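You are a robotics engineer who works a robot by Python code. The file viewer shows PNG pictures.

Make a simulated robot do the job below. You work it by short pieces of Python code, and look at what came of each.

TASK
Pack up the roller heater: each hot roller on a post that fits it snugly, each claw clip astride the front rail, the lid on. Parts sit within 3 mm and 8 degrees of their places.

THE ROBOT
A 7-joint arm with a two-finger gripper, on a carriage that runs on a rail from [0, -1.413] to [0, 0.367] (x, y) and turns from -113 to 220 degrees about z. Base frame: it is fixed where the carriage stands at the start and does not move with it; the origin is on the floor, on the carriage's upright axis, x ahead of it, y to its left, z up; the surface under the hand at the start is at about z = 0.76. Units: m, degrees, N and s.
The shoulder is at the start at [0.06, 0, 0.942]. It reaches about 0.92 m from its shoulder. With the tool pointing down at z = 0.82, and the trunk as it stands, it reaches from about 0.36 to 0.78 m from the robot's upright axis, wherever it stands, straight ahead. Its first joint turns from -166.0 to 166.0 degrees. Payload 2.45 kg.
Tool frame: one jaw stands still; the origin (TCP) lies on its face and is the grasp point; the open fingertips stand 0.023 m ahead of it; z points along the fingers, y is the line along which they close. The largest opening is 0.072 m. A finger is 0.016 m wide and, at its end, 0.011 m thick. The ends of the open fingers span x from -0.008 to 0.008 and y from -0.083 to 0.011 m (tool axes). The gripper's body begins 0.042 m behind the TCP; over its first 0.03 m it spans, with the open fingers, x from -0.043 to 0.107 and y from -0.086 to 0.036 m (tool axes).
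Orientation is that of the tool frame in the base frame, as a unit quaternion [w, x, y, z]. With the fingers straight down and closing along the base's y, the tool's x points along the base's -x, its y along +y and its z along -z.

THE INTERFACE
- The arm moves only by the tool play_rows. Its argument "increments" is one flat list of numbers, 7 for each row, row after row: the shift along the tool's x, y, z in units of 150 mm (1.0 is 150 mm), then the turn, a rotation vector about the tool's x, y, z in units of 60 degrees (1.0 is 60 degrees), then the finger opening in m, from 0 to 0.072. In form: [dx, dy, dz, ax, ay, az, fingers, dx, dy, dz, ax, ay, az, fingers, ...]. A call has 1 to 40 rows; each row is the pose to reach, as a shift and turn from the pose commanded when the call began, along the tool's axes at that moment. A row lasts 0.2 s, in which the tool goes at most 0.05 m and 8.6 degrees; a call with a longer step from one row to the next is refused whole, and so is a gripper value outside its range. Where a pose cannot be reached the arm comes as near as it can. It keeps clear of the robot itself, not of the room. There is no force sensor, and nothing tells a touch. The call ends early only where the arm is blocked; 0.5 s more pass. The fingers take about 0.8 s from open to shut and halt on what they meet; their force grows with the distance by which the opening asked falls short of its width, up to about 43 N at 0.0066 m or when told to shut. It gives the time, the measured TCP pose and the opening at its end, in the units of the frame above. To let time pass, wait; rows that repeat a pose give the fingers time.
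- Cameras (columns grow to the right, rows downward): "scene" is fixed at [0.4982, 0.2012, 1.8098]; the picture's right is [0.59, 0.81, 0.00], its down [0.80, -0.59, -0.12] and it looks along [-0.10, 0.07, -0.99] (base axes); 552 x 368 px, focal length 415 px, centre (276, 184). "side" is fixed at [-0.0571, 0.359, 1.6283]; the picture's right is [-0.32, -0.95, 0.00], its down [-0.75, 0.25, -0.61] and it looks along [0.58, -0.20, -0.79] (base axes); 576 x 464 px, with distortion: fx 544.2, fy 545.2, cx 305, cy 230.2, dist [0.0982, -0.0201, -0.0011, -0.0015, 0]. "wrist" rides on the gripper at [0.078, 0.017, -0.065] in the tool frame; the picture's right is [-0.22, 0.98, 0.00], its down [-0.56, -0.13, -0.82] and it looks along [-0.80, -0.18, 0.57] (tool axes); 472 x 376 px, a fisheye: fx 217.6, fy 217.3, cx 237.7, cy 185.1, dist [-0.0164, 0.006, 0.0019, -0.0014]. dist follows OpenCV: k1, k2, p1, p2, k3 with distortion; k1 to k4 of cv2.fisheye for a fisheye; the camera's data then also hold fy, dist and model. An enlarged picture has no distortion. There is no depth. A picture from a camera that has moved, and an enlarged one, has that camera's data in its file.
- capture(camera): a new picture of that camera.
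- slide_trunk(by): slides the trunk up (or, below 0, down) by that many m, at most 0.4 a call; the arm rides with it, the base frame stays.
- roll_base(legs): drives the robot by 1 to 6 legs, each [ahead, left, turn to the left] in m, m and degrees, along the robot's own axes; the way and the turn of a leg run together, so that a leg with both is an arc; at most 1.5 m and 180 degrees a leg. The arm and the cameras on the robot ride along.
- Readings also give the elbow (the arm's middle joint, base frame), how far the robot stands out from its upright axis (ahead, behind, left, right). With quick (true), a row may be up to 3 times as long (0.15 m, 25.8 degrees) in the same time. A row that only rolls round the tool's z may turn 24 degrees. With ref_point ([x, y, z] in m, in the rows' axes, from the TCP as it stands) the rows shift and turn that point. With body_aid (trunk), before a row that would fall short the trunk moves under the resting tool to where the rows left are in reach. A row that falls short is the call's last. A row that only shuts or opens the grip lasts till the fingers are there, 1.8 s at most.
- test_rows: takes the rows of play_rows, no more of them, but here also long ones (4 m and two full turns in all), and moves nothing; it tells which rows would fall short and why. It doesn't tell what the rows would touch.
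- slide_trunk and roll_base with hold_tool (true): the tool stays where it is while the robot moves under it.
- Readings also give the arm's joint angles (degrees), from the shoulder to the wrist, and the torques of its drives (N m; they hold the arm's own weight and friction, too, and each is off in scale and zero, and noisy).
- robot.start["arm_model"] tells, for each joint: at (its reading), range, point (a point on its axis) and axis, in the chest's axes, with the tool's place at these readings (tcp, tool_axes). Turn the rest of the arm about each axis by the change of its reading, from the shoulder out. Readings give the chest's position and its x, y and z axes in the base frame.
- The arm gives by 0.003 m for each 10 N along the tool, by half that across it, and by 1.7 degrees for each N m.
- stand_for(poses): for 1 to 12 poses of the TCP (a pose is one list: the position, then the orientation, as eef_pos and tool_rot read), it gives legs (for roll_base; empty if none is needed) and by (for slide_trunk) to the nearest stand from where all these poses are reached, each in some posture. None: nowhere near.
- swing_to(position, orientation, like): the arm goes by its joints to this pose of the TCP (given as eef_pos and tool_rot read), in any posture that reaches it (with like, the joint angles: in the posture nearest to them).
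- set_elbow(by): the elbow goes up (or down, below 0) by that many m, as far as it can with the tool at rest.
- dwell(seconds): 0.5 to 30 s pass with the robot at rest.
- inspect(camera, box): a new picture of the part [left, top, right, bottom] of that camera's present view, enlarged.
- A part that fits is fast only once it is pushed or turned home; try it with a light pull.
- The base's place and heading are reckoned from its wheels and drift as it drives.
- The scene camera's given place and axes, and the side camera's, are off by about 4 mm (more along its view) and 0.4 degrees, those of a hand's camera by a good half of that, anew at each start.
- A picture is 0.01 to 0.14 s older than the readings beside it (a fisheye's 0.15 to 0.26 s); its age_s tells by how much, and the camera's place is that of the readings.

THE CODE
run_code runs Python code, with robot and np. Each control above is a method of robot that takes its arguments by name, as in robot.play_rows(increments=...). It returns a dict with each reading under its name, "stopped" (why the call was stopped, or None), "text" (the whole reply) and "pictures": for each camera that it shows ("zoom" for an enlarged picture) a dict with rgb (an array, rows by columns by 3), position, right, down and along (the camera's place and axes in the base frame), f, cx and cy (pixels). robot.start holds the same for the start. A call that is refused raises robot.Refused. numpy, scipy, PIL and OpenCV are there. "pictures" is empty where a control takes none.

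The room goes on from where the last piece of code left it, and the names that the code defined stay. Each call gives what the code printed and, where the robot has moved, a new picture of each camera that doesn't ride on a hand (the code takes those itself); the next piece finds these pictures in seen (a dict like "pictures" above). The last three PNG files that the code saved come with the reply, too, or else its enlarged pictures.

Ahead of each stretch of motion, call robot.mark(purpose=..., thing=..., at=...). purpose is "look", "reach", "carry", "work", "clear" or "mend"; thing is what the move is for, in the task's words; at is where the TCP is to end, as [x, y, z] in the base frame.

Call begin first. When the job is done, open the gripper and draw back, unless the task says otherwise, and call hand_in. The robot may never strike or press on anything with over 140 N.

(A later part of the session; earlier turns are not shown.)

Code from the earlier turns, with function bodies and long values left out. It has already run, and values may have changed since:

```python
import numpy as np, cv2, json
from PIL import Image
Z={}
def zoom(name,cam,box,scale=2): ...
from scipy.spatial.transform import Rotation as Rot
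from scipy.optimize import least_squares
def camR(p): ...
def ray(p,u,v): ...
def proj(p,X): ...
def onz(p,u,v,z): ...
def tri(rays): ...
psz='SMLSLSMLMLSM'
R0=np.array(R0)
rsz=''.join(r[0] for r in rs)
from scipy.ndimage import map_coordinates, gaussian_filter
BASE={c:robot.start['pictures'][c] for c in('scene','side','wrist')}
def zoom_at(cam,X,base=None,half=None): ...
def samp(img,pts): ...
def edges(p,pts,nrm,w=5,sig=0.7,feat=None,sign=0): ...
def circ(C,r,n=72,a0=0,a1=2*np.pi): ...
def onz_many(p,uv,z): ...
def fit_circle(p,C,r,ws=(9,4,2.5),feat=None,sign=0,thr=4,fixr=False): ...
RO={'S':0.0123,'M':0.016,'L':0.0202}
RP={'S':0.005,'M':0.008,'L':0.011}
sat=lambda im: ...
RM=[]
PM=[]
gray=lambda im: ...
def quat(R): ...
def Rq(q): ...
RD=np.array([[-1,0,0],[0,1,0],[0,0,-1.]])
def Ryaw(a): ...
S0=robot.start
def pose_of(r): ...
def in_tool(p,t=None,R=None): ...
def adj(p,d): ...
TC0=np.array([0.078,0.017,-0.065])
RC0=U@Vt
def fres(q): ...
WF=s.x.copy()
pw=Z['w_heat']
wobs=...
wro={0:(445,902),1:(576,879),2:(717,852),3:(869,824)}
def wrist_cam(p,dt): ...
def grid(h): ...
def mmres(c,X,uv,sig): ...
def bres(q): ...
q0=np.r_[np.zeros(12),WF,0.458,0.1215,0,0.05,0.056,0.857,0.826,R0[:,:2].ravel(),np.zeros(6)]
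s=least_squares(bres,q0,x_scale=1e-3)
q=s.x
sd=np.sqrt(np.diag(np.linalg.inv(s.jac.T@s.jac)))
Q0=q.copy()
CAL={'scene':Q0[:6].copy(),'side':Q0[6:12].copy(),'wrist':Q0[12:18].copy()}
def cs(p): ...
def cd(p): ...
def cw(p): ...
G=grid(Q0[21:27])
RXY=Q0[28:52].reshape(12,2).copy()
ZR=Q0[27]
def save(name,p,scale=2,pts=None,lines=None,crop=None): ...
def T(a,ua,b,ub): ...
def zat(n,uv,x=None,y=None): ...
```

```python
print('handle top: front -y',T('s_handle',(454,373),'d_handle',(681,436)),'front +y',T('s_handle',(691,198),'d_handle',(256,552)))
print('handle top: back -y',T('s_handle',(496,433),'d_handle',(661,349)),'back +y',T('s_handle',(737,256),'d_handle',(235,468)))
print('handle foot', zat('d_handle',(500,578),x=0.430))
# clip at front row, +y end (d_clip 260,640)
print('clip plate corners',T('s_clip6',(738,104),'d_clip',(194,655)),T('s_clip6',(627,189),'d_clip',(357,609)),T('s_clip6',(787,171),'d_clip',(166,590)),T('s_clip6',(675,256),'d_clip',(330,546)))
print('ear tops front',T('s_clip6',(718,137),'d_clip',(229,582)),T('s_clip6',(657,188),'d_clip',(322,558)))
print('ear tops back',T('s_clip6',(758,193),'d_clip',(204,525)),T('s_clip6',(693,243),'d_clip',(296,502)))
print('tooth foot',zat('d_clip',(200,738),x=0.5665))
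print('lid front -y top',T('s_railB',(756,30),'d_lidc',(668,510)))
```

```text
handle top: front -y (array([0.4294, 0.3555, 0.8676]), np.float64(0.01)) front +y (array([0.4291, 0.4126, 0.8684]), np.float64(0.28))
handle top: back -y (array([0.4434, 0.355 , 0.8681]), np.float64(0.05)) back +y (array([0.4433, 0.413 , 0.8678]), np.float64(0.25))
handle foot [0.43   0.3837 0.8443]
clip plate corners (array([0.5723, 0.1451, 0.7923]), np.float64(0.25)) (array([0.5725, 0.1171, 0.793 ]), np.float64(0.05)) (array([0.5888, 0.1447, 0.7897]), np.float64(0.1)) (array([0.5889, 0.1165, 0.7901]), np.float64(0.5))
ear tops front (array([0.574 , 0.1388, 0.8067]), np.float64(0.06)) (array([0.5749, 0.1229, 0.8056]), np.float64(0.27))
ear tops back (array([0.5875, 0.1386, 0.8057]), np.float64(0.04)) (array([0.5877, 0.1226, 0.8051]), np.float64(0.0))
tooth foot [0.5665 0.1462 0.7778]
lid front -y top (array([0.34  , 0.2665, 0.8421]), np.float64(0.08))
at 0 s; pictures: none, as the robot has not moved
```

```python
def wt(p): return adj(in_tool(p,TC0,RC0),CAL['wrist'])
def onx(c,uv,x):
    o,d=ray(c,*uv); return o+d*(x-o[0])/d[0]
for n,uv in[('w_fix',(470,265)),('w_fix',(525,400)),('w_fix',(545,540)),('w_fix',(530,612)),('w_fix',(575,740)),('w_fix',(603,940)),('w_fix2',(600,280)),('w_fix2',(630,610))]:
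    print(n,uv,onx(wt(Z[n]),np.array(uv)/2,0.006)*1e3,onx(wt(Z[n]),np.array(uv)/2,-0.006)*1e3)
AM=S0['arm_model']; A_at=np.array(AM['at']); A_pt=np.array(AM['point']); A_ax=np.array(AM['axis']); A_ax/=np.linalg.norm(A_ax,axis=1)[:,None]; A_rg=np.array(AM['range'])
def fk(qd,full=False):
    R=np.eye(3); t=np.zeros(3); pts=[]
    for i in range(7):
        pts.append(R@A_pt[i]+t)
        Ri=Rot.from_rotvec(A_ax[i]*np.radians(qd[i]-A_at[i])).as_matrix(); t=t+R@(A_pt[i]-Ri@A_pt[i]); R=R@Ri
    o=(R@np.array(AM['tcp'])+t,R@np.array(AM['tool_axes']).T)
    return (*o,np.array(pts)) if full else o
def ik(p,R,chest,q0,w=0.002):
    def f(q):
        a,B=fk(q); return np.r_[(a+chest-p)*100,Rot.from_matrix(B@R.T).as_rotvec()*30,w*(q[2]-0),0.0003*(q-q0)]
    s=least_squares(f,np.clip(q0,A_rg[:,0]+.1,A_rg[:,1]-.1),bounds=(A_rg[:,0],A_rg[:,1]))
    return s.x,np.linalg.norm(s.fun[:3])*10,np.degrees(np.linalg.norm(s.fun[3:6])/30)
keys=[((0.637,0.459,0.832),180),((0.637,0.459,0.94),180),((0.6515,0.178,0.832),180),((0.406,0.029,0.872),180),((0.406,0.197,0.872),180),((0.406,0.197,0.94),180),((0.364,0.033,0.857),180),((0.364,0.134,0.857),180),((0.364,0.2,0.857),180),((0.364,0.2,0.93),180),((0.428,0.384,0.872),90),((0.428,0.125,0.99),90)]
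print(robot.stand_for(poses=[[*map(float,p),*map(float,quat(Ryaw(a)))] for p,a in keys])['text'])
print(robot.stand_for(poses=[[*map(float,p),*map(float,quat(Ryaw(a)))] for p,a in keys[:6]])['text'])
for cy,cz in[(0.1,0.942),(0.2,0.942),(0.3,0.942),(0.365,0.942),(0.365,1.0)]:
    print('stand',cy,cz)
    for p,a in keys:
        best=None
        q,e,er=ik(np.array(p),Ryaw(a),np.array([0,cy,cz]),np.array([0,20,0,100,-22,80,-48+(180 if a==180 else -90)]))
        print('  ',p,a,np.round(q),round(e,1),round(er,1))
```

```text
w_fix (470, 265) [ 6.     10.5986 22.1906] [-6.      9.5209 36.1238]
w_fix (525, 400) [ 6.     12.8971 11.2548] [-6.     12.2049 23.3542]
w_fix (545, 540) [ 6.     13.2244  1.6218] [-6.     12.587  12.1057]
w_fix (530, 612) [ 6.     12.1946 -2.7103] [-6.     11.3846  7.0471]
w_fix (575, 740) [  6.      13.6963 -10.4119] [-6.     13.1381 -1.9461]
w_fix (603, 940) [  6.      14.0203 -20.7675] [ -6.      13.5165 -14.0384]
w_fix2 (600, 280) [  6.      14.1434 -19.0264] [ -6.      13.6602 -12.0052]
w_fix2 (630, 610) [  6.      13.9742 -33.6858] [ -6.      13.4626 -29.1231]
legs: [[-0.0001, 0.3002, 0.0]]
by: 0.1
legs: [[-0.0001, 0.3002, 0.0]]
by: 0.1
stand 0.1 0.942
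   (0.637, 0.459, 0.832) 180 [-46.  63. -35.  55.   9.  83. 172.] 0.0 0.0
   (0.637, 0.459, 0.94) 180 [-42.  57. -28.  46.  -7.  98. 172.] 0.0 0.0
   (0.6515, 0.178, 0.832) 180 [ -8.  47.  -0.  83. -15.  59. 172.] 0.0 0.0
   (0.406, 0.029, 0.872) 180 [ 11.  18.  -0. 133.  -8.  34. 159.] 0.0 0.0
   (0.406, 0.197, 0.872) 180 [-34.  20. -22. 132.   5.  36. 172.] 0.0 0.0
   (0.406, 0.197, 0.94) 180 [-45.  12. -33. 127.  -4.  50. 172.] 0.0 0.0
   (0.364, 0.033, 0.857) 180 [ 12.  16.  -0. 141.  -6.  27. 160.] 0.0 0.0
   (0.364, 0.134, 0.857) 180 [-16.  16. -11. 142.   1.  27. 172.] 0.0 0.0
   (0.364, 0.2, 0.857) 180 [-40.  18. -25. 139.  11.  29. 172.] 0.0 0.0
   (0.364, 0.2, 0.93) 180 [-64.  10. -51. 134.   1.  46. 172.] 0.0 0.0
   (0.428, 0.384, 0.872) 90 [-38.  29.  -0. 112. -12.  46. -65.] 0.0 0.0
   (0.428, 0.125, 0.99) 90 [  -4.    7.   -0.  121.  -16.   61. -103.] 0.0 0.0
stand 0.2 0.942
   (0.637, 0.459, 0.832) 180 [-36.  54. -22.  72.   2.  68. 172.] 0.0 0.0
   (0.637, 0.459, 0.94) 180 [-33.  46. -17.  65. -11.  83. 172.] 0.0 0.0
   (0.6515, 0.178, 0.832) 180 [  2.  46.  -0.  84. -15.  58. 162.] 0.0 0.0
   (0.406, 0.029, 0.872) 180 [ 26.  21.  -0. 127.  -9.  37. 144.] 0.0 0.0
   (0.406, 0.197, 0.872) 180 [  0.  17.  -0. 134.  -8.  34. 171.] 0.0 0.0
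   (0.406, 0.197, 0.94) 180 [  0.   9.  -0. 129. -13.  49. 167.] 0.0 0.0
   (0.364, 0.033, 0.857) 180 [ 28.  19.  -0. 135.  -7.  30. 143.] 0.0 0.0
   (0.364, 0.134, 0.857) 180 [ 12.  16.  -0. 141.  -6.  27. 161.] 0.0 0.0
   (0.364, 0.2, 0.857) 180 [ -2.  15.  -2. 142.  -5.  26. 172.] 0.0 0.0
   (0.364, 0.2, 0.93) 180 [ -0.   5.  -0. 137. -11.  44. 168.] 0.0 0.0
   (0.428, 0.384, 0.872) 90 [-27.  23.  -0. 122. -10.  40. -74.] 0.0 0.0
   (0.428, 0.125, 0.99) 90 [  11.    8.   -0.  119.  -17.   61. -118.] 0.0 0.0
stand 0.3 0.942
   (0.637, 0.459, 0.832) 180 [-22.  48. -11.  82.  -6.  60. 172.] 0.0 0.0
   (0.637, 0.459, 0.94) 180 [-18.  40.  -4.  76. -18.  76. 172.] 0.0 0.0
   (0.6515, 0.178, 0.832) 180 [ 11.  48.  -0.  81. -16.  60. 152.] 0.0 0.0
   (0.406, 0.029, 0.872) 180 [ 38.  26.  -0. 117. -11.  43. 130.] 0.0 0.0
   (0.406, 0.197, 0.872) 180 [ 16.  19.  -0. 131.  -9.  35. 154.] 0.0 0.0
   (0.406, 0.197, 0.94) 180 [ 16.  11.  -0. 127. -13.  50. 150.] 0.0 0.0
   (0.364, 0.033, 0.857) 180 [ 41.  25.  -0. 124.  -9.  36. 129.] 0.0 0.0
   (0.364, 0.134, 0.857) 180 [ 28.  19.  -0. 135.  -7.  30. 143.] 0.0 0.0
   (0.364, 0.2, 0.857) 180 [ 18.  17.  -0. 139.  -7.  28. 154.] 0.0 0.0
   (0.364, 0.2, 0.93) 180 [ 18.   7.  -0. 134. -12.  45. 150.] 0.0 0.0
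   (0.428, 0.384, 0.872) 90 [-13.  20.  -0. 128.  -9.  37. -87.] 0.0 0.0
   (0.428, 0.125, 0.99) 90 [  25.   12.   -0.  114.  -17.   63. -133.] 0.0 0.0
stand 0.365 0.942
   (0.637, 0.459, 0.832) 180 [-11.  46.  -3.  86. -12.  57. 172.] 0.0 0.0
   (0.637, 0.459, 0.94) 180 [ -9.  38.  -0.  80. -20.  73. 169.] 0.0 0.0
   (0.6515, 0.178, 0.832) 180 [ 17.  50.  -0.  76. -17.  63. 145.] 0.0 0.0
   (0.406, 0.029, 0.872) 180 [ 44.  31.  -0. 108. -12.  48. 123.] 0.0 0.0
   (0.406, 0.197, 0.872) 180 [ 26.  21.  -0. 127.  -9.  37. 144.] 0.0 0.0
   (0.406, 0.197, 0.94) 180 [ 25.  13.  -0. 122. -13.  51. 140.] 0.0 0.0
   (0.364, 0.033, 0.857) 180 [ 47.  29.  -0. 115. -10.  42. 121.] 0.0 0.0
   (0.364, 0.134, 0.857) 180 [ 37.  22.  -0. 128.  -8.  34. 134.] 0.0 0.0
   (0.364, 0.2, 0.857) 180 [ 28.  19.  -0. 135.  -7.  30. 143.] 0.0 0.0
   (0.364, 0.2, 0.93) 180 [ 28.  10.  -1. 130. -12.  47. 139.] 0.0 0.0
   (0.428, 0.384, 0.872) 90 [ -3.  19.  -0. 130.  -9.  36. -96.] 0.0 0.0
   (0.428, 0.125, 0.99) 90 [  33.   16.   -1.  108.  -18.   66. -141.] 0.0 0.0
stand 0.365 1.0
   (0.637, 0.459, 0.832) 180 [-12.  51.  -5.  87.  -7.  49. 172.] 0.0 0.0
   (0.637, 0.459, 0.94) 180 [ -9.  42.  -0.  84. -17.  64. 172.] 0.0 0.0
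   (0.6515, 0.178, 0.832) 180 [ 17.  55.  -0.  77. -15.  56. 147.] 0.0 0.0
   (0.406, 0.029, 0.872) 180 [ 44.  37.  -0. 110. -10.  39. 126.] 0.0 0.0
   (0.406, 0.197, 0.872) 180 [ 26.  28.  -0. 129.  -6.  26. 147.] 0.0 0.0
   (0.406, 0.197, 0.94) 180 [ 26.  20.  -0. 127. -10.  39. 144.] 0.0 0.0
   (0.364, 0.033, 0.857) 180 [ 47.  35.  -0. 117.  -8.  32. 124.] 0.0 0.0
   (0.364, 0.134, 0.857) 180 [ 37.  30.  -0. 130.  -5.  23. 137.] 0.0 0.0
   (0.364, 0.2, 0.857) 180 [ 28.  28.  -0. 137.  -4.  18. 146.] 0.0 0.0
   (0.364, 0.2, 0.93) 180 [ 28.  17.  -0. 134.  -8.  34. 143.] 0.0 0.0
   (0.428, 0.384, 0.872) 90 [ -4.  27.  -1. 132.  -5.  24. -94.] 0.0 0.0
   (0.428, 0.125, 0.99) 90 [  33.   20.   -0.  113.  -14.   54. -138.] 0.0 0.0
at 0 s; pictures: scene, side
```

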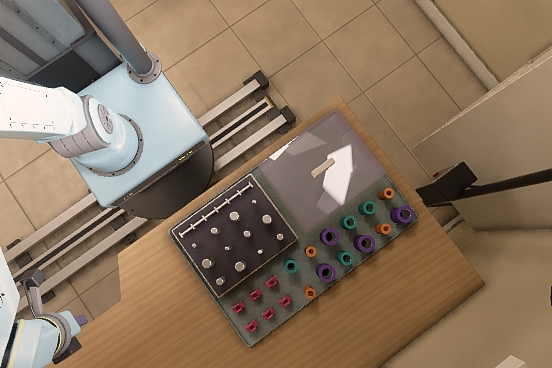

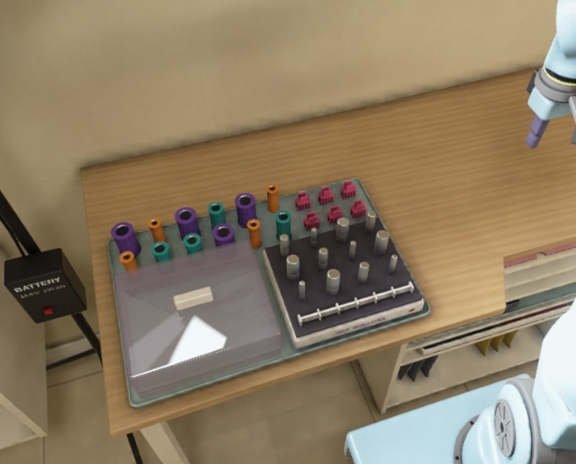

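```python
robot.mark(purpose='reach',thing='hot rollers',at=[0.417,0.136,1.072])
r=robot.roll_base(legs=[[0,0.30,0]])
print(r['text'])
R1=r
w=robot.capture(camera='wrist')['pictures']['wrist']; print({k:v for k,v in w.items() if k!='rgb'})
save('w',cw(w),pts=np.vstack([G,np.c_[RXY,np.full(12,ZR)]]))
for c in('side','scene'):
    p=robot.capture(camera=c)['pictures'][c]; print(c,p['position'],p['along'])
```

```text
t: 2.2
eef_pos: [0.4161, 0.1391, 1.0703]
tool_rot: [0.001, 0.0, 1.0, 0.001]
gripper_width: 0.0722
joint angles: [19.5, 5.6, -5.5, 107.0, -22.1, 79.8, -47.9]
joint torques: [0.33, -11.65, 0.12, -8.66, -0.12, 0.02, -0.08]
elbow: [0.1308, 0.2732, 1.3401]
trunk travel left (down, up): [-0.425, 0.165]
robot x, y, heading: [0.0012, 0.3004, -0.2]
stands out: [0.481, 0.228, 0.275, 1.925]
chest position: [-0.0001, 0.3015, 0.9418]
chest axes: [[1.0, -0.0001, 0.0], [0.0001, 1.0, 0.0], [0.0, 0.0, 1.0]]
{'position': array([0.3384, 0.1574, 1.1372]), 'right': array([0.2175, 0.9761, 0.0007]), 'down': array([ 0.5591, -0.1252,  0.8196]), 'along': array([ 0.8001, -0.1779, -0.5729]), 'f': 217.6, 'cx': 237.7, 'cy': 185.1, 'fy': 217.3, 'dist': array([-0.0164,  0.006 ,  0.0019, -0.0014]), 'model': 'fisheye', 'age_s': 0.181}
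side [-0.0571  0.359   1.6283] [ 0.5811 -0.1956 -0.7899]
scene [0.4982 0.2012 1.8098] [-0.0972  0.0711 -0.9927]
at 2 s; pictures: scene, side, w.png
```

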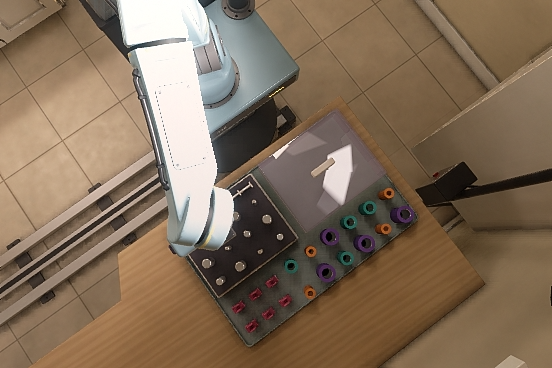

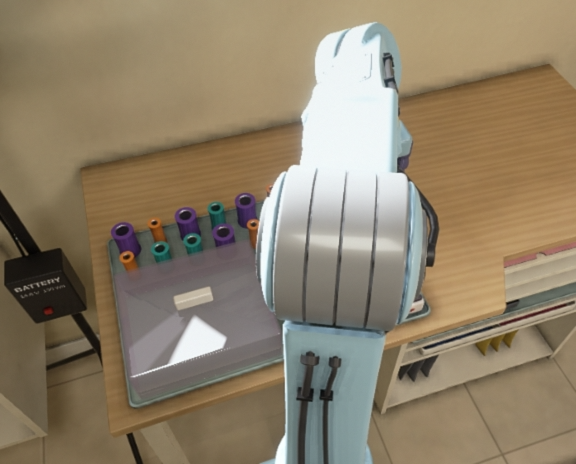

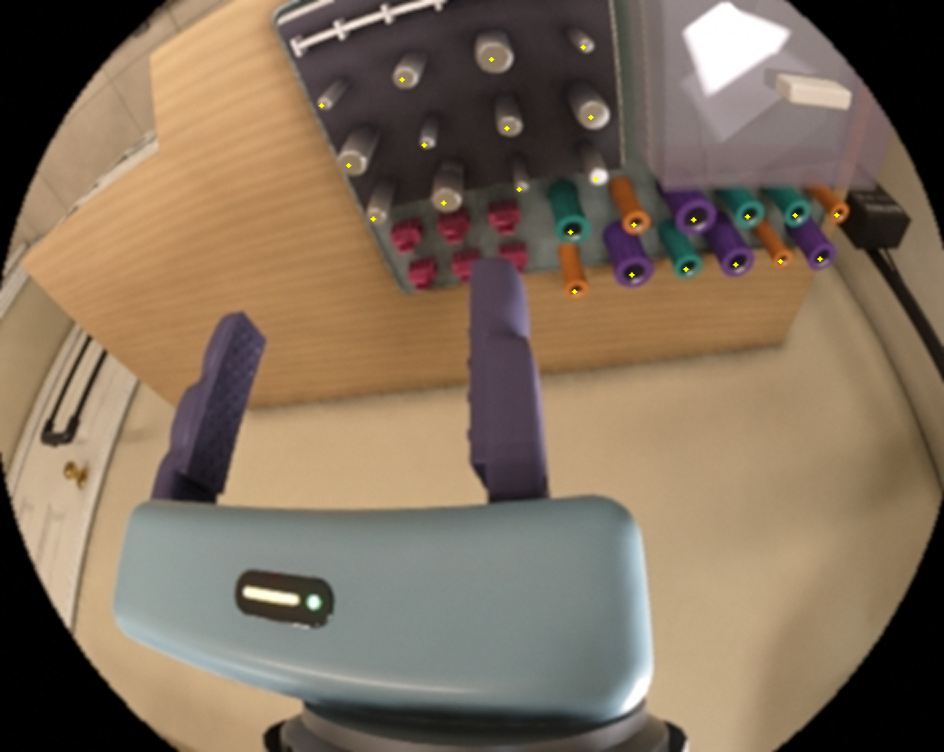

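```python
def wzoom(wbase,X,half=40,cam=None):
    c=cam or cw(wbase); u,v=proj(c,X); H,Wd=wbase['rgb'].shape[:2]
    l=int(np.clip(u-half,0,Wd-2*half)); t=int(np.clip(v-half,0,H-2*half))
    return robot.inspect(camera='wrist',box=[l,t,l+2*half,t+2*half])['pictures']['zoom']
za=wzoom(w,G[6]+[0,0.02,0],50); zb=wzoom(w,np.r_[RXY[7],ZR]+[-0.03,0,0],50); zc=wzoom(w,G[5]+[0,-0.02,0],50)
print(za['position'],w['position'],za['f'])
save('za',cw(za),lines=[circ(G[i],RP[psz[i]]-0.002,73,0,2*np.pi*73/72) for i in range(12)])
save('zb',cw(zb),lines=[circ(np.r_[RXY[i],ZR],RO[rsz[i]],73,0,2*np.pi*73/72) for i in range(12)])
save('zc',cw(zc),lines=[circ(G[i],RP[psz[i]]-0.002,73,0,2*np.pi*73/72) for i in range(12)]);
```

```text
[0.3384 0.1574 1.1372] [0.3384 0.1574 1.1372] 617.4
at 2 s; pictures: za.png, zb.png, zc.png
```

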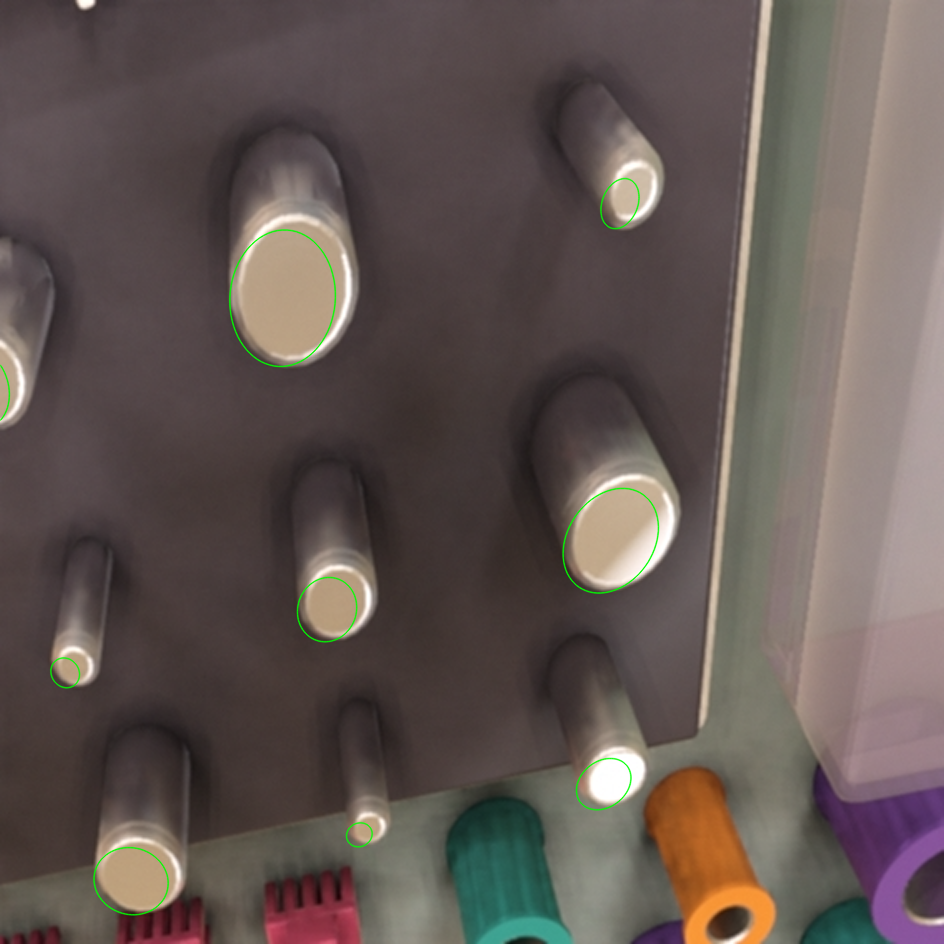

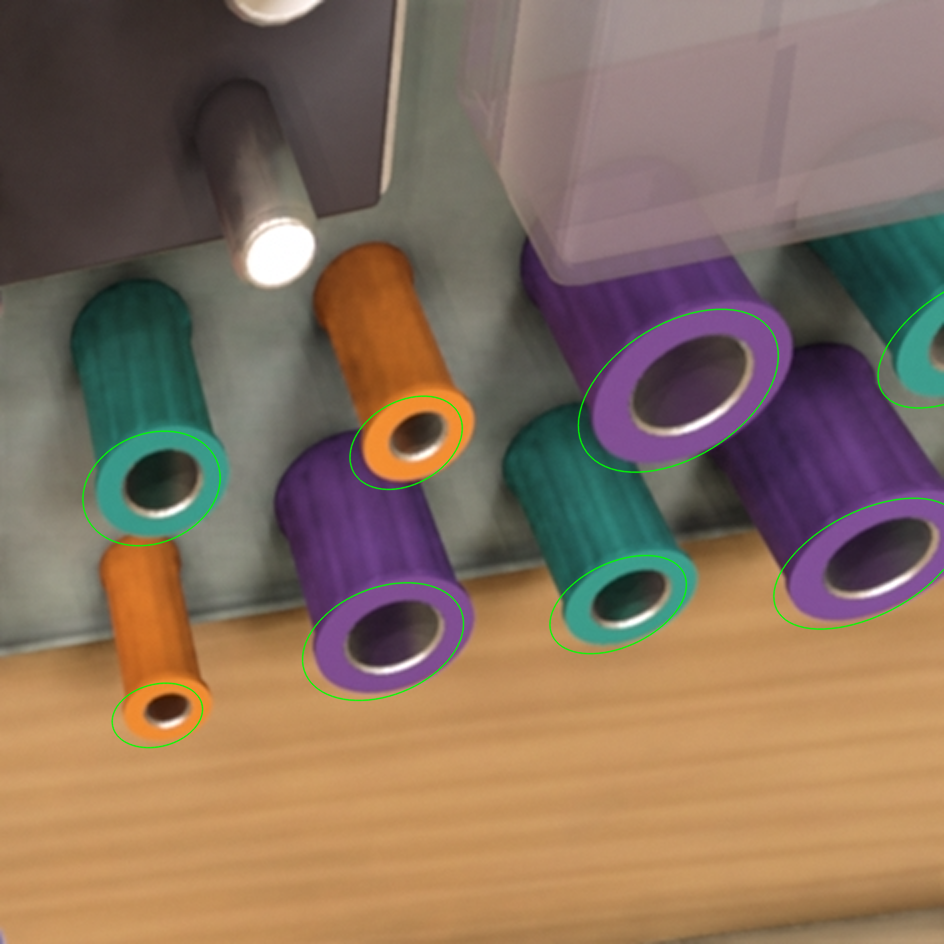

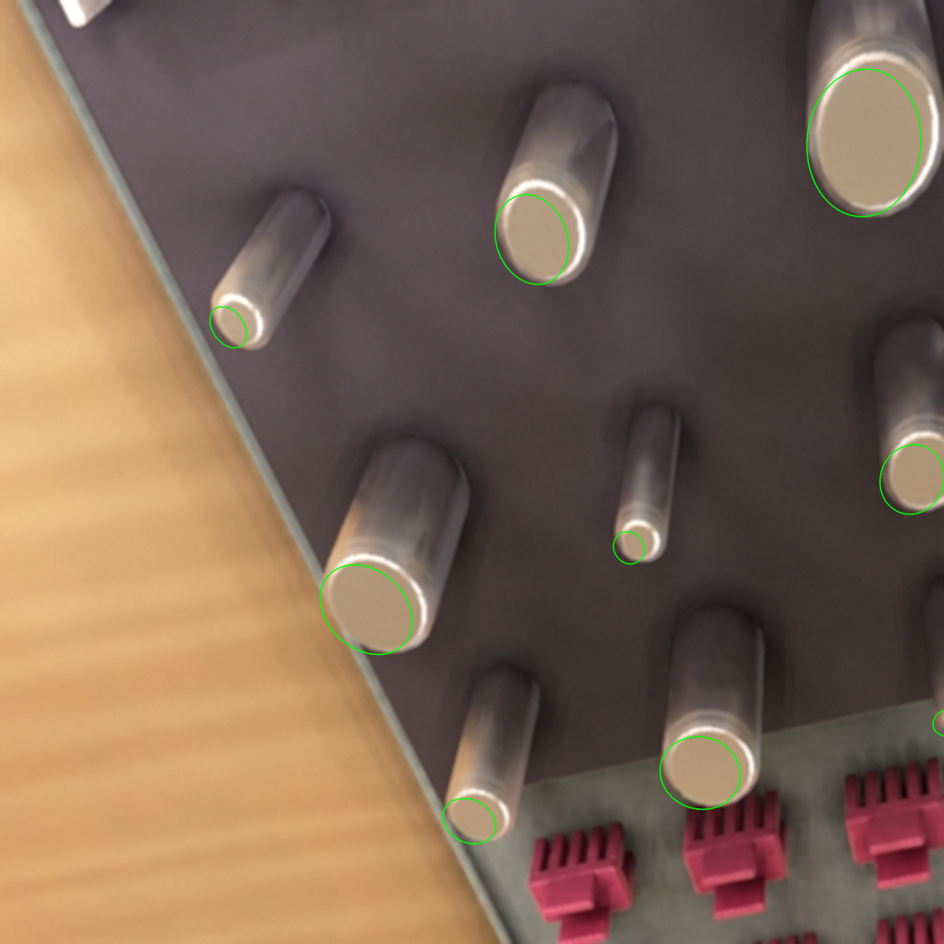

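```python
def normals(p,C,r,n=72):
    uv=proj(p,circ(C,r,n)); o=proj(p,circ(C,r*1.01,n))-uv
    t=np.roll(uv,-1,0)-np.roll(uv,1,0); nn=np.stack([t[:,1],-t[:,0]],1); nn*=np.sign((nn*o).sum(1))[:,None]; nn/=np.linalg.norm(nn,axis=1)[:,None]
    return uv,nn
def coarse(p,circles,N=14,cap=25):
    """best image shift of a set of circles"""
    img=gaussian_filter(p['rgb'].astype(float),(1.0,1.0,0)); gy,gx=np.gradient(img,axis=(0,1)); H,Wd=img.shape[:2]
    U=[];Nn=[]
    for C,r in circles: a,b=normals(p,C,r,48); U.append(a); Nn.append(b)
    U=np.vstack(U); Nn=np.vstack(Nn); sh=np.array([(i,j) for i in range(-N,N+1) for j in range(-N,N+1)])
    q=np.round(U[None]-0.5+sh[:,None]).astype(int); ok=(q[...,0]>=0)&(q[...,0]<Wd)&(q[...,1]>=0)&(q[...,1]<H)
    x=np.clip(q[...,0],0,Wd-1); y=np.clip(q[...,1],0,H-1)
    g=np.linalg.norm(gx[y,x]*Nn[None,:,0:1]+gy[y,x]*Nn[None,:,1:2],axis=2)
    sc=(np.minimum(g,cap)*ok).sum(1); return sh[sc.argmax()]
SC=1.0   # scale of the model
ROf={'S':0.012,'M':0.0155,'L':0.020}; RBf={'S':0.00655,'M':0.0097,'L':0.01275}; RPf={'S':0.0028,'M':0.00575,'L':0.00875}
def meas_roller_top(c,C,s,N=14):
    sh=coarse(c,[(C,ROf[s]),(C,RBf[s])],N); C1=onz(c,*(proj(c,C)+sh),C[2])
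    Co,ro,eo,e=fit_circle(c,C1,ROf[s],ws=(3,2.5,2),thr=3)
    return Co,ro-ROf[s],eo,len(e)
def meas_post_top(c,C,s,N=14):
    sh=coarse(c,[(C,RPf[s]),(C-[0,0,0.0012],RP[s]-0.0004)],N); C1=onz(c,*(proj(c,C)+sh),C[2])
    for it in range(2):
        uv=proj(c,C1); c0=samp(gaussian_filter(c['rgb'].astype(float),(1.5,1.5,0)),uv[None])[0]
        ft=lambda im: np.minimum(np.linalg.norm(im-c0,axis=2),45)
        C1,rf,ef,e=fit_circle(c,C1,RPf[s],ws=(5,3) if it==0 else (3,2),feat=ft,sign=1)
    return C1,rf-RPf[s],ef,len(e)
def visible(c,X):
    """not behind the fingers or the housing, and inside the picture"""
    d=camR(c)@(X-c['position']); th=np.degrees(np.arccos(d[2]/np.linalg.norm(d))); u,v=proj(c,X)
    return th<52 and 8<v<245 and 20<u<452
def observe(wb,marks,d0=np.zeros(6),half=None,N=14):
    obs=[]
    for kind,C,s,name in marks:
        c0=adj(cw(wb),d0)
        if not visible(c0,C): continue
        r=(ROf if kind=='r' else RP)[s]; px=r/np.linalg.norm(C-c0['position'])*218
        z=wzoom(wb,C,half or int(max(36,px*1.9)),c0); c=adj(cw(z),d0)
        try: Cm,dr,e,n=(meas_roller_top if kind=='r' else meas_post_top)(c,np.array(C),s,N)
        except Exception as ex: continue
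        obs.append(dict(name=name,C=np.array(C),z=z,uv=proj(c,Cm),Cm=Cm,dr=dr,e=e,n=n,ok=abs(dr)<0.0005 and e<0.15 and n>40))
    return obs
def pnp(obs,d0=np.zeros(6),sp=0.003,sr=0.3):
    o=[x for x in obs if x['ok']]
    f=lambda d: np.r_[np.concatenate([mmres(adj(cw(x['z']),d),x['C'],x['uv'],0.00012) for x in o]),(d[:3]-d0[:3])/sp,(d[3:]-d0[3:])/np.radians(sr)]
    s=least_squares(f,d0,x_scale=1e-3,loss='soft_l1'); sd=np.sqrt(np.diag(np.linalg.inv(s.jac.T@s.jac)))
    return s.x,sd,s.fun[:-6].reshape(-1,2)*0.12
def tool_from_cam(c):
    """true tool pose from a corrected wrist camera"""
    ct=wt(dict(position=TC0)); Rt=camR(c).T@camR(ct); return c['position']-Rt@ct['position'],Rt
marks=[('p',G[i],psz[i],f'p{i}') for i in range(12)]+[('r',np.r_[RXY[i],ZR],rsz[i],f'r{i}') for i in range(12)]
obs=observe(w,marks)
for o in obs: print(o['name'],(o['Cm']-o['C'])[:2]*1e3,round(o['dr']*1e3,2),round(o['e'],2),o['n'],o['ok'])
d,sd,res=pnp(obs); print(d[:3]*1e3,np.degrees(d[3:]),sd[:3]*1e3,np.degrees(sd[3:])); print(res.T)
pt,Rt=tool_from_cam(adj(cw(w),d)); print(pt,Rot.from_matrix(Rt@RD.T).as_rotvec(degrees=True))
OBS1=obs; W1=w
Image.fromarray(w['rgb']).save('w.png')
```

```text
p0 [0.1989 2.1292] 0.36 0.09 59 True
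p1 [-0.5299  2.2438] -0.08 0.06 58 True
p2 [-0.8402  2.0223] -0.16 0.08 61 True
p3 [-1.0467  2.0118] -0.19 0.06 58 True
p4 [-0.4776  2.4777] -0.05 0.07 67 True
p5 [-0.8017  2.2738] -0.04 0.06 55 True
p6 [-0.8827  2.2326] -0.13 0.07 63 True
p7 [-0.4339  2.3466] 0.38 0.05 51 True
p8 [-0.8857  2.6494] -0.01 0.05 61 True
p9 [-1.0184  2.4973] -0.09 0.07 59 True
p10 [-1.2102  2.314 ] -0.14 0.05 63 True
p11 [-1.1363  2.6481] -0.16 0.06 64 True
r0 [-1.5445  2.6061] -0.11 0.04 72 True
r1 [-1.6985  2.5432] 0.0 0.04 72 True
r2 [-1.5687  2.59  ] -0.01 0.06 72 True
r3 [-1.6236  2.825 ] 0.06 0.1 70 True
r4 [-1.6808  2.797 ] 0.09 0.11 70 True
r6 [-1.9087  2.8521] -0.11 0.06 70 True
r7 [-1.6871  2.8453] -0.12 0.07 70 True
r8 [-1.9479  2.7101] -0.11 0.06 70 True
r9 [-2.2277  2.5645] -0.16 0.08 71 True
r10 [-2.1762  2.6716] 0.01 0.09 70 True
r11 [-2.2567  2.6848] -0.06 0.12 68 True
[-0.2058 -1.1606 -0.0838] [-0.1401 -0.1997 -0.2045] [0.2207 0.177  0.2472] [0.03   0.0488 0.015 ]
[[-0.2485 -0.1371  0.0554  0.045  -0.0384  0.0873  0.0142 -0.1231  0.1203  0.0828  0.1313 -0.3094  0.0708  0.0389  0.0003 -0.2001 -0.0376  0.0629 -0.0829
  -0.0309  0.0393 -0.0034  0.071 ]
 [-0.7702 -0.0616  0.075   0.1321 -0.1199  0.0531  0.0056 -0.6097  0.0458  0.0706  0.1335  0.0448  0.0335  0.0884 -0.0937 -0.0915 -0.1536 -0.0175 -0.1433
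  -0.0087  0.1368  0.0562  0.0539]]
[0.4163 0.139  1.0723] [-0.0953 -0.1505 -0.1052]
at 2 s; pictures: w.png
```

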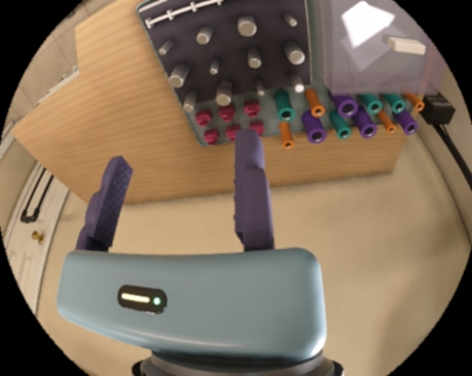

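```python
CMD={'p':pt.copy(),'R':RD.copy(),'g':0.072}
def rounded(wps,rad,n=24):
    wps=[np.array(a,float) for a in wps]; out=[wps[0]]
    for i in range(1,len(wps)-1):
        a,b,c=wps[i-1],wps[i],wps[i+1]; la=np.linalg.norm(b-a); lc=np.linalg.norm(c-b)
        r=rad[i-1] if np.ndim(rad) else rad; ra,rc=(r if np.ndim(r) else (r,r))
        ra=min(ra,la*(1 if i==1 else .5)); rc=min(rc,lc*(1 if i==len(wps)-2 else .5))
        s=b+(a-b)/la*ra; e=b+(c-b)/lc*rc
        for t in np.linspace(0,1,n): out.append((1-t)**2*s+2*t*(1-t)*b+t*t*e)
    out.append(wps[-1]); P=np.array(out); d=np.r_[0,np.cumsum(np.linalg.norm(np.diff(P,axis=0),axis=1))]
    k=np.r_[True,np.diff(d)>1e-9]; P=P[k]; d=d[k]
    s=np.linspace(0,d[-1],400); return np.stack([np.interp(s,d,P[:,j]) for j in range(3)],1),s
def timed(wps,rad=0.04,vmax=0.22,acc=0.45,vlim=None,nmin=1):
    """positions every 0.2 s along a rounded path, and the share of the way done"""
    P,s=rounded(wps,rad); v=np.full(len(s),vmax)
    if vlim: v=np.minimum(v,[vlim(p,a,s[-1]-a) for p,a in zip(P,s)])
    v[0]=v[-1]=0.008; ds=s[1]-s[0]
    for i in range(1,len(s)): v[i]=min(v[i],np.sqrt(v[i-1]**2+2*acc*ds))
    for i in range(len(s)-2,-1,-1): v[i]=min(v[i],np.sqrt(v[i+1]**2+2*acc*ds))
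    t=np.r_[0,np.cumsum(ds/((v[1:]+v[:-1])/2))]; n=max(nmin,int(np.ceil(t[-1]/0.2)))
    tt=np.linspace(0,t[-1],n+1)[1:]
    return np.stack([np.interp(tt,t,P[:,j]) for j in range(3)],1),np.interp(tt,t,s)/s[-1]
def rows_of(seq):
    out=[]
    for p,R,g in seq:
        out+=list(CMD['R'].T@(np.array(p)-CMD['p'])/0.15)+list(Rot.from_matrix(CMD['R'].T@R).as_rotvec(degrees=True)/60)+[float(g)]
    return [float(x) for x in out]
LOG=[]
def play(seq,test=False):
    inc=rows_of(seq)
    if test: return robot.test_rows(increments=inc)
    r=robot.play_rows(increments=inc)
    p,R,g=seq[-1]; CMD.update(p=np.array(p,float),R=np.array(R),g=g)
    pr,Rr=pose_of(r); LOG.append((CMD['p'].copy(),CMD['R'].copy(),r))
    print(f"t {r['t']} rows {len(seq)} stopped {r['stopped']} cmd {CMD['p']} read-cmd {(pr-CMD['p'])*1e3} rot {Rot.from_matrix(Rr@CMD['R'].T).as_rotvec(degrees=True)} grip {r['gripper_width']} q {r['joint angles']} chest {r['chest position']}")
    if r['stopped'] or 'short' in r['text']: print(r['text'])
    return r
ZG=ZR+0.001
i=0; s=rsz[i]; tgt=np.array([RXY[i,0],RXY[i,1]+ROf[s]+0.0015,ZR+0.033])
P,u=timed([CMD['p'],[tgt[0],tgt[1],0.96],tgt],rad=[(0.1,0.07)])
seq=[(p,RD,2*ROf[s]+0.006) for p in P]
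print(P); print(play(seq,True)['text'])
robot.mark(purpose='reach',thing='medium hot roller',at=[float(tgt[0]),float(tgt[1]),float(ZG)])
r=play(seq)
w=robot.capture(camera='wrist')['pictures']['wrist']
save('w',cw(w),pts=np.vstack([G,np.c_[RXY,np.full(12,ZR)]]));
```

```text
[[0.4243 0.1424 1.0667]
 [0.446  0.1517 1.0515]
 [0.4786 0.1656 1.0286]
 [0.5119 0.1799 1.0046]
 [0.5421 0.1927 0.976 ]
 [0.5651 0.2026 0.9407]
 [0.5757 0.2071 0.9003]
 [0.5762 0.2073 0.8723]
 [0.5762 0.2073 0.8619]]
every row is in reach
t 4.5 rows 9 stopped None cmd [0.5762 0.2073 0.8619] read-cmd [-0.5529  2.4997  0.3773] rot [ 0.1146 -0.1146  0.    ] grip 0.0368 q [9.6, 36.0, -1.1, 99.6, -12.7, 51.8, -24.8] chest [-0.0006, 0.3038, 0.942]
at 4 s; pictures: scene, side, w.png
```

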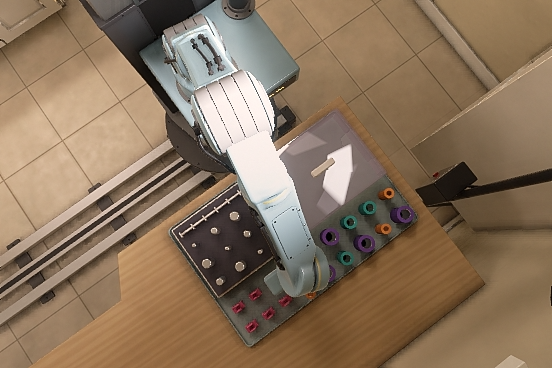

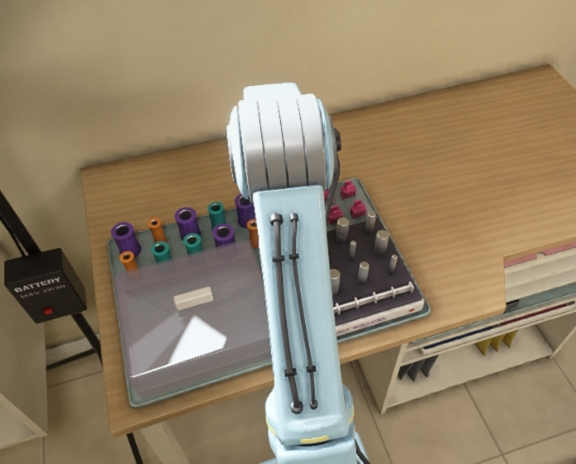

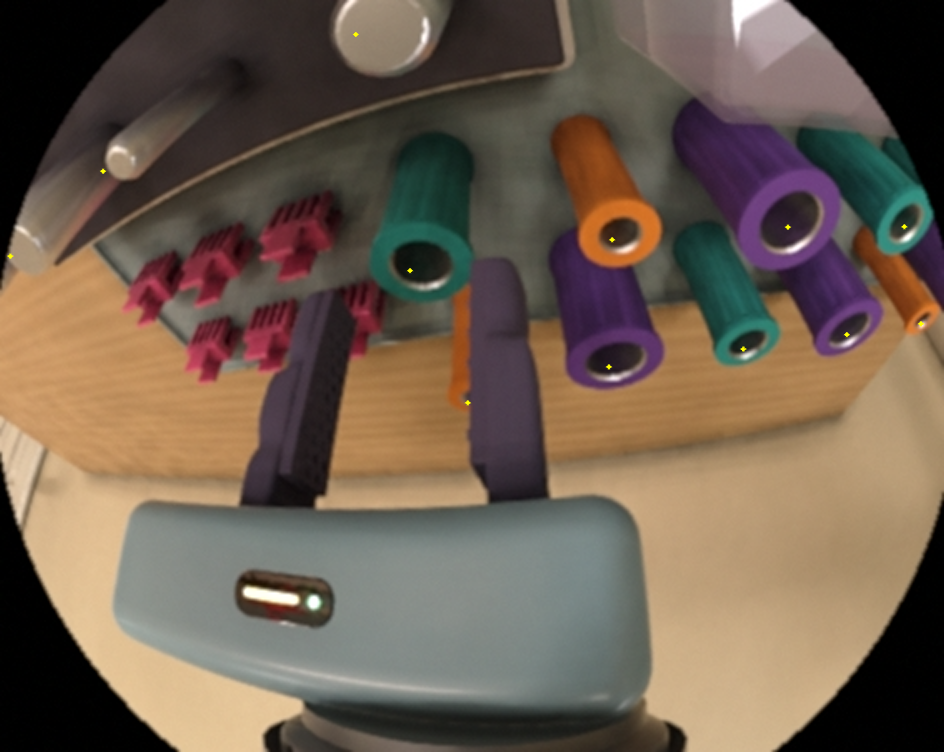

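```python
OFF=np.zeros(6)   # true minus commanded (shift, turn about the TCP), as last measured
def cam_at(p,pt,Rt):
    ct=wt(dict(position=TC0)); R=camR(ct)@Rt.T
    q=dict(p); q.update(position=pt+Rt@ct['position'],right=R[0],down=R[1],along=R[2]); return q
def true_pose(d=None):
    d=OFF if d is None else d
    return CMD['p']+d[:3],Rot.from_rotvec(d[3:]).as_matrix()@CMD['R']
def cc(p,d=None): return cam_at(p,*true_pose(d))
def hidden(c,X,g):
    """is X behind a finger or the housing?"""
    pt,Rt=true_pose(); a=Rt.T@(c['position']-pt); b=Rt.T@(X-pt)
    for x in(0.008,0,-0.008):
        t=(x-a[0])/(b[0]-a[0])
        if 0<t<1:
            h=a+t*(b-a)
            if h[2]<0.025 and(-0.002<h[1]<0.016 or -g-0.016<h[1]<-g+0.002): return True
    return False
def observe(wb,marks,d0=None,N=16):
    obs=[]; c0=cc(wb,d0)
    for kind,C,s,name in marks:
        C=np.array(C)
        if not visible(c0,C) or hidden(c0,C,CMD['g']): continue
        r=(ROf if kind=='r' else RP)[s]; px=r/np.linalg.norm(C-c0['position'])*218
        z=wzoom(wb,C,int(max(45,px*2.2)),c0); c=cc(z,d0)
        try: Cm,dr,e,n=(meas_roller_top if kind=='r' else meas_post_top)(c,C,s,N)
        except Exception as ex: continue
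        obs.append(dict(name=name,C=C,z=z,uv=proj(c,Cm),Cm=Cm,dr=dr,e=e,n=n,ok=abs(dr)<0.0003 and e<0.15 and n>40))
    return obs
def pnp(obs,d0=None,sp=0.002,sr=0.25):
    d0=OFF if d0 is None else d0; o=[x for x in obs if x['ok']]
    f=lambda d: np.r_[np.concatenate([mmres(cc(x['z'],d),x['C'],x['uv'],0.00012) for x in o]),(d[:3]-d0[:3])/sp,(d[3:]-d0[3:])/np.radians(sr)]
    s=least_squares(f,d0,x_scale=1e-3,loss='soft_l1'); sd=np.sqrt(np.diag(np.linalg.inv(s.jac.T@s.jac)))
    return s.x,sd,s.fun[:-6].reshape(-1,2)*0.12
left=set(range(12)); bare=set(range(12)); EXTRA=[]; OFFS=[]
def cur_marks(): return [('p',G[i],psz[i],f'p{i}') for i in sorted(bare)]+[('r',np.r_[RXY[i],ZR],rsz[i],f'r{i}') for i in sorted(left)]+EXTRA
def locate(marks=None,verbose=False):
    global OFF,w,obs
    w=robot.capture(camera='wrist')['pictures']['wrist']
    obs=observe(w,marks or cur_marks()); d,sd,res=pnp(obs)
    if np.abs(d[:3]-OFF[:3]).max()>0.0008:
        obs=observe(w,marks or cur_marks(),d,N=6); d,sd,res=pnp(obs,d)
    if verbose:
        for o in obs: print(o['name'],(o['Cm']-o['C'])[:2]*1e3,round(o['dr']*1e3,2),round(o['e'],2),o['n'],o['ok'])
    print('offset mm',np.round(d[:3]*1e3,2),'deg',np.round(np.degrees(d[3:]),2),'sd',np.round(sd[:3]*1e3,2),'used',[o['name'] for o in obs if o['ok']],'rms',np.round(np.sqrt((res**2).mean()),2),'max',np.round(np.abs(res).max(),2))
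    OFF=d; OFFS.append((CMD['p'].copy(),CMD['R'].copy(),d.copy())); return d
locate(verbose=True)
z=wzoom(w,np.r_[RXY[0],ZR],70,cc(w))
def ring(C,r): return circ(C,r,73,0,2*np.pi*73/72)
save('z',cc(z),lines=[ring(np.r_[RXY[0],ZR],0.0155),ring(np.r_[RXY[0],ZR-0.06],0.0155),ring(np.r_[RXY[0],ZR-0.003],0.0155)]);
```

```text
p11 [0.01   0.0694] -0.05 0.03 44 True
r0 [-0.0441 -0.0864] -0.08 0.04 56 True
r1 [-0.0775 -0.028 ] -0.02 0.02 71 True
r2 [-0.0175  0.0139] 0.02 0.1 68 True
r7 [0.2687 0.1017] -0.01 0.05 70 True
r8 [0.1961 0.2455] -0.05 0.04 70 True
r9 [0.1283 0.4571] -0.03 0.07 72 True
offset mm [-0.57 -0.81  1.39] deg [-0.01 -0.02 -0.09] sd [0.09 0.09 0.18] used ['p11', 'r0', 'r1', 'r2', 'r7', 'r8', 'r9'] rms 0.06 max 0.16
at 4 s; pictures: z.png
```

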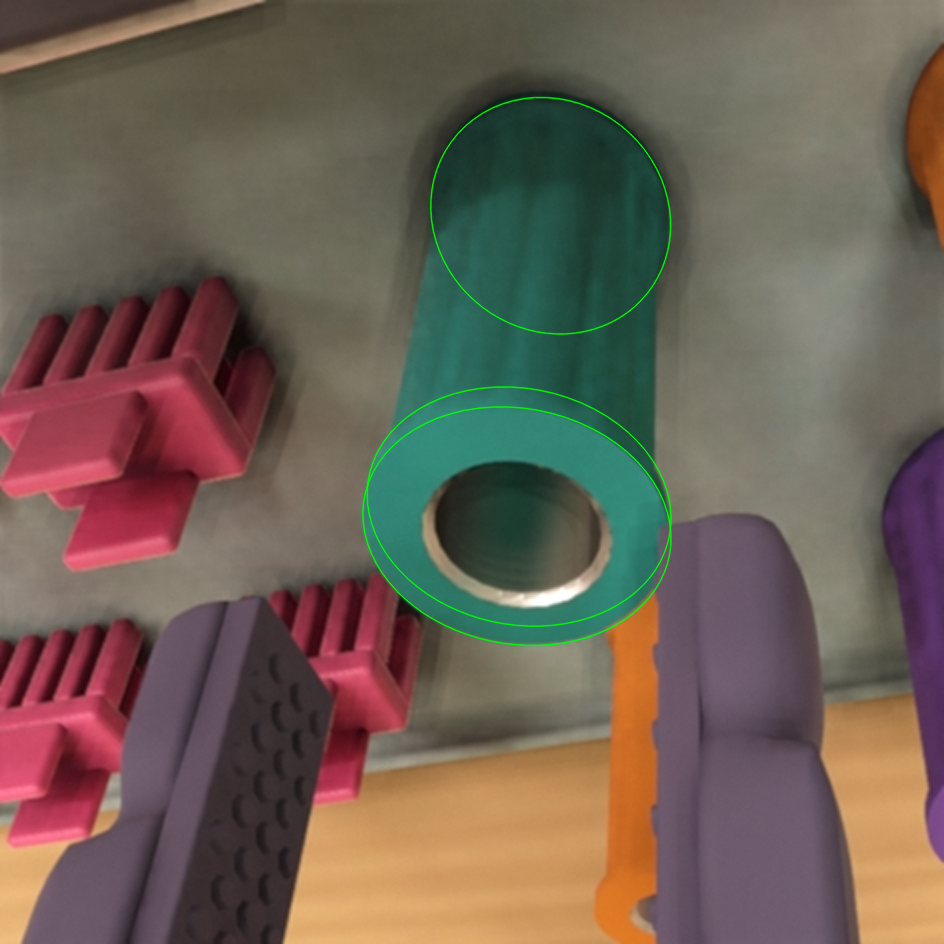

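```python
def tocmd(p): return np.array(p)-OFF[:3]
i=0; s=rsz[i]; x,y=RXY[i]; R_=ROf[s]
a=tocmd([x,y+R_+0.0015,ZR+0.023]); b=tocmd([x,y+R_+0.0012,ZG+0.010]); c=tocmd([x,y+R_,ZG])
P,u=timed([CMD['p'],a,b,c],rad=0.004,vmax=0.07,acc=0.3)
seq=[(p,RD,2*R_+0.006) for p in P]+[(c,RD,2*R_-0.005)]*2
r=play(seq)
locate([m for m in cur_marks() if m[3]!='r0'])
z=wzoom(w,np.r_[RXY[0],ZR-0.02],75,cc(w))
save('z',cc(z),lines=[ring(np.r_[RXY[0],ZR],0.0155),ring(np.r_[RXY[0],ZR-0.06],0.0155)]);
```

```text
t 6.2 rows 6 stopped None cmd [0.5767 0.2066 0.8285] read-cmd [-0.8258  0.8942  0.67  ] rot [ 0.1146 -0.1146  0.    ] grip 0.0301 q [9.8, 39.1, -0.9, 100.5, -11.3, 47.0, -23.6] chest [-0.0005, 0.3038, 0.942]
offset mm [-0.4  -1.67  1.55] deg [ 0.03 -0.1  -0.05] sd [0.2  0.12 0.23] used ['r1', 'r2', 'r7', 'r8'] rms 0.01 max 0.01
at 6 s; pictures: scene, side, z.png
```

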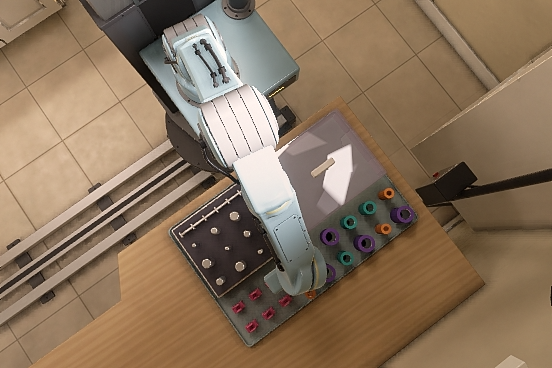

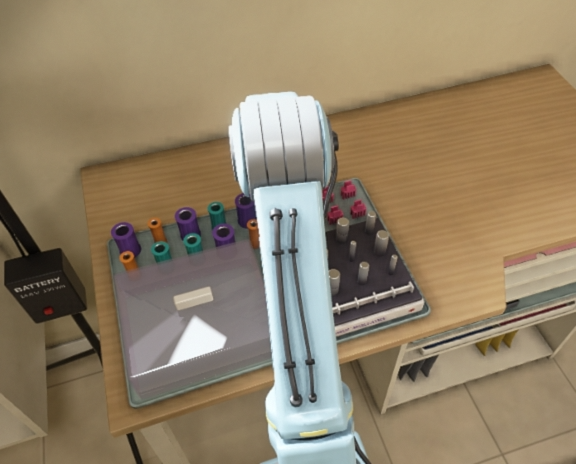

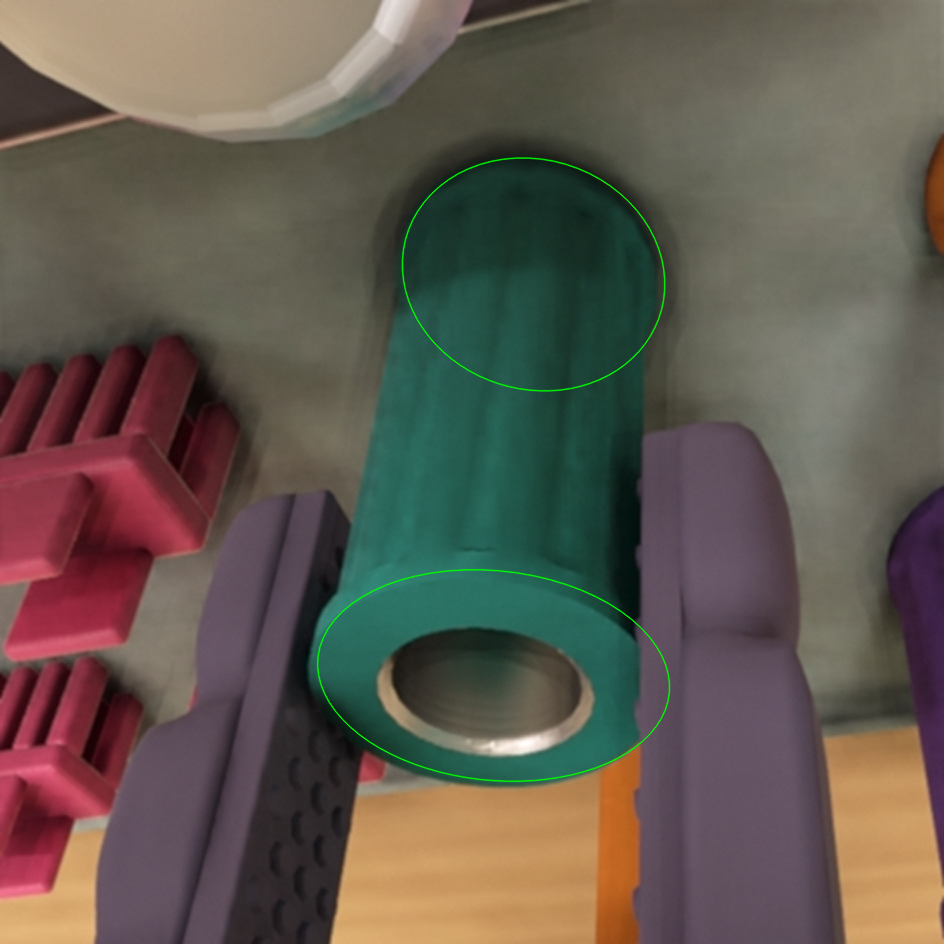

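```python
ZP=G[0,2]; ZD=ZP-0.050
def carry_path(start,end,ztr=0.950,zfree=0.897):
    """up out of the row, over, and down to the hover"""
    start=np.array(start); end=np.array(end)
    return timed([start,[start[0],start[1],ztr],[end[0],end[1],ztr],end],rad=[(ztr-zfree,0.03),(0.03,ztr-end[2]-0.008)],vmax=0.22,acc=0.45)
j=11
hov=tocmd([G[j,0],G[j,1]+ROf['M']-0.0003,ZP+0.006+0.061])
P,u=carry_path(CMD['p'],hov); print(P)
left.discard(0)
robot.mark(purpose='carry',thing='medium hot roller',at=[float(hov[0]),float(hov[1]),float(ZD+0.061)])
r=play([(p,RD,CMD['g']) for p in P])
locate([m for m in cur_marks() if m[3]!='p11'],verbose=True)
pt,Rt=true_pose()
z=wzoom(w,pt+[0,-0.0155,-0.03],75,cc(w))
save('z',cc(z),lines=[ring(pt+[0,-0.0152,-0.0012],0.0155),ring(pt+[0,-0.0152,-0.0612],0.0155),ring(G[j],0.008),ring(G[j]-[0,0,0.05],0.008)]);
save('w',cc(w),pts=G);
```

```text
[[0.5767 0.2066 0.8384]
 [0.5767 0.2066 0.8649]
 [0.5765 0.2067 0.9055]
 [0.5635 0.2102 0.9444]
 [0.5255 0.2204 0.9495]
 [0.5059 0.2257 0.9361]
 [0.5058 0.2258 0.9262]]
t 8.6 rows 7 stopped None cmd [0.5058 0.2258 0.9262] read-cmd [0.1452 0.5415 0.4996] rot [0.2292 0.     0.    ] grip 0.0301 q [8.7, 22.4, -1.2, 110.8, -13.8, 54.6, -24.8] chest [-0.0004, 0.3038, 0.942]
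p5 [ 0.135 -0.058] 0.16 0.13 63 True
p6 [-0.002   0.0708] 0.27 0.07 69 True
p7 [-0.2472  0.1666] 0.05 0.04 49 True
p8 [ 0.1333 -0.9537] 0.59 0.12 62 False
p9 [ 0.0838 -0.5317] 0.46 0.12 65 False
p10 [ 0.004  -0.0472] 0.38 0.06 66 False
r1 [-0.0499  0.0189] 0.02 0.04 71 True
r2 [-0.0693 -0.0139] -0.01 0.05 72 True
r3 [-0.0733  0.0621] 0.0 0.07 70 True
r4 [0.203  0.1024] 0.16 0.14 70 True
r7 [ 0.1475 -0.0849] -0.04 0.04 62 True
r8 [0.0905 0.0258] -0.07 0.06 70 True
r9 [0.0514 0.0313] -0.04 0.06 70 True
r10 [-0.0256 -0.0146] -0.01 0.1 72 True
offset mm [-0.35 -0.71  1.76] deg [-0.05 -0.11 -0.17] sd [0.12 0.11 0.1 ] used ['p5', 'p6', 'p7', 'r1', 'r2', 'r3', 'r4', 'r7', 'r8', 'r9', 'r10'] rms 0.1 max 0.31
at 9 s; pictures: scene, side, z.png, w.png
```

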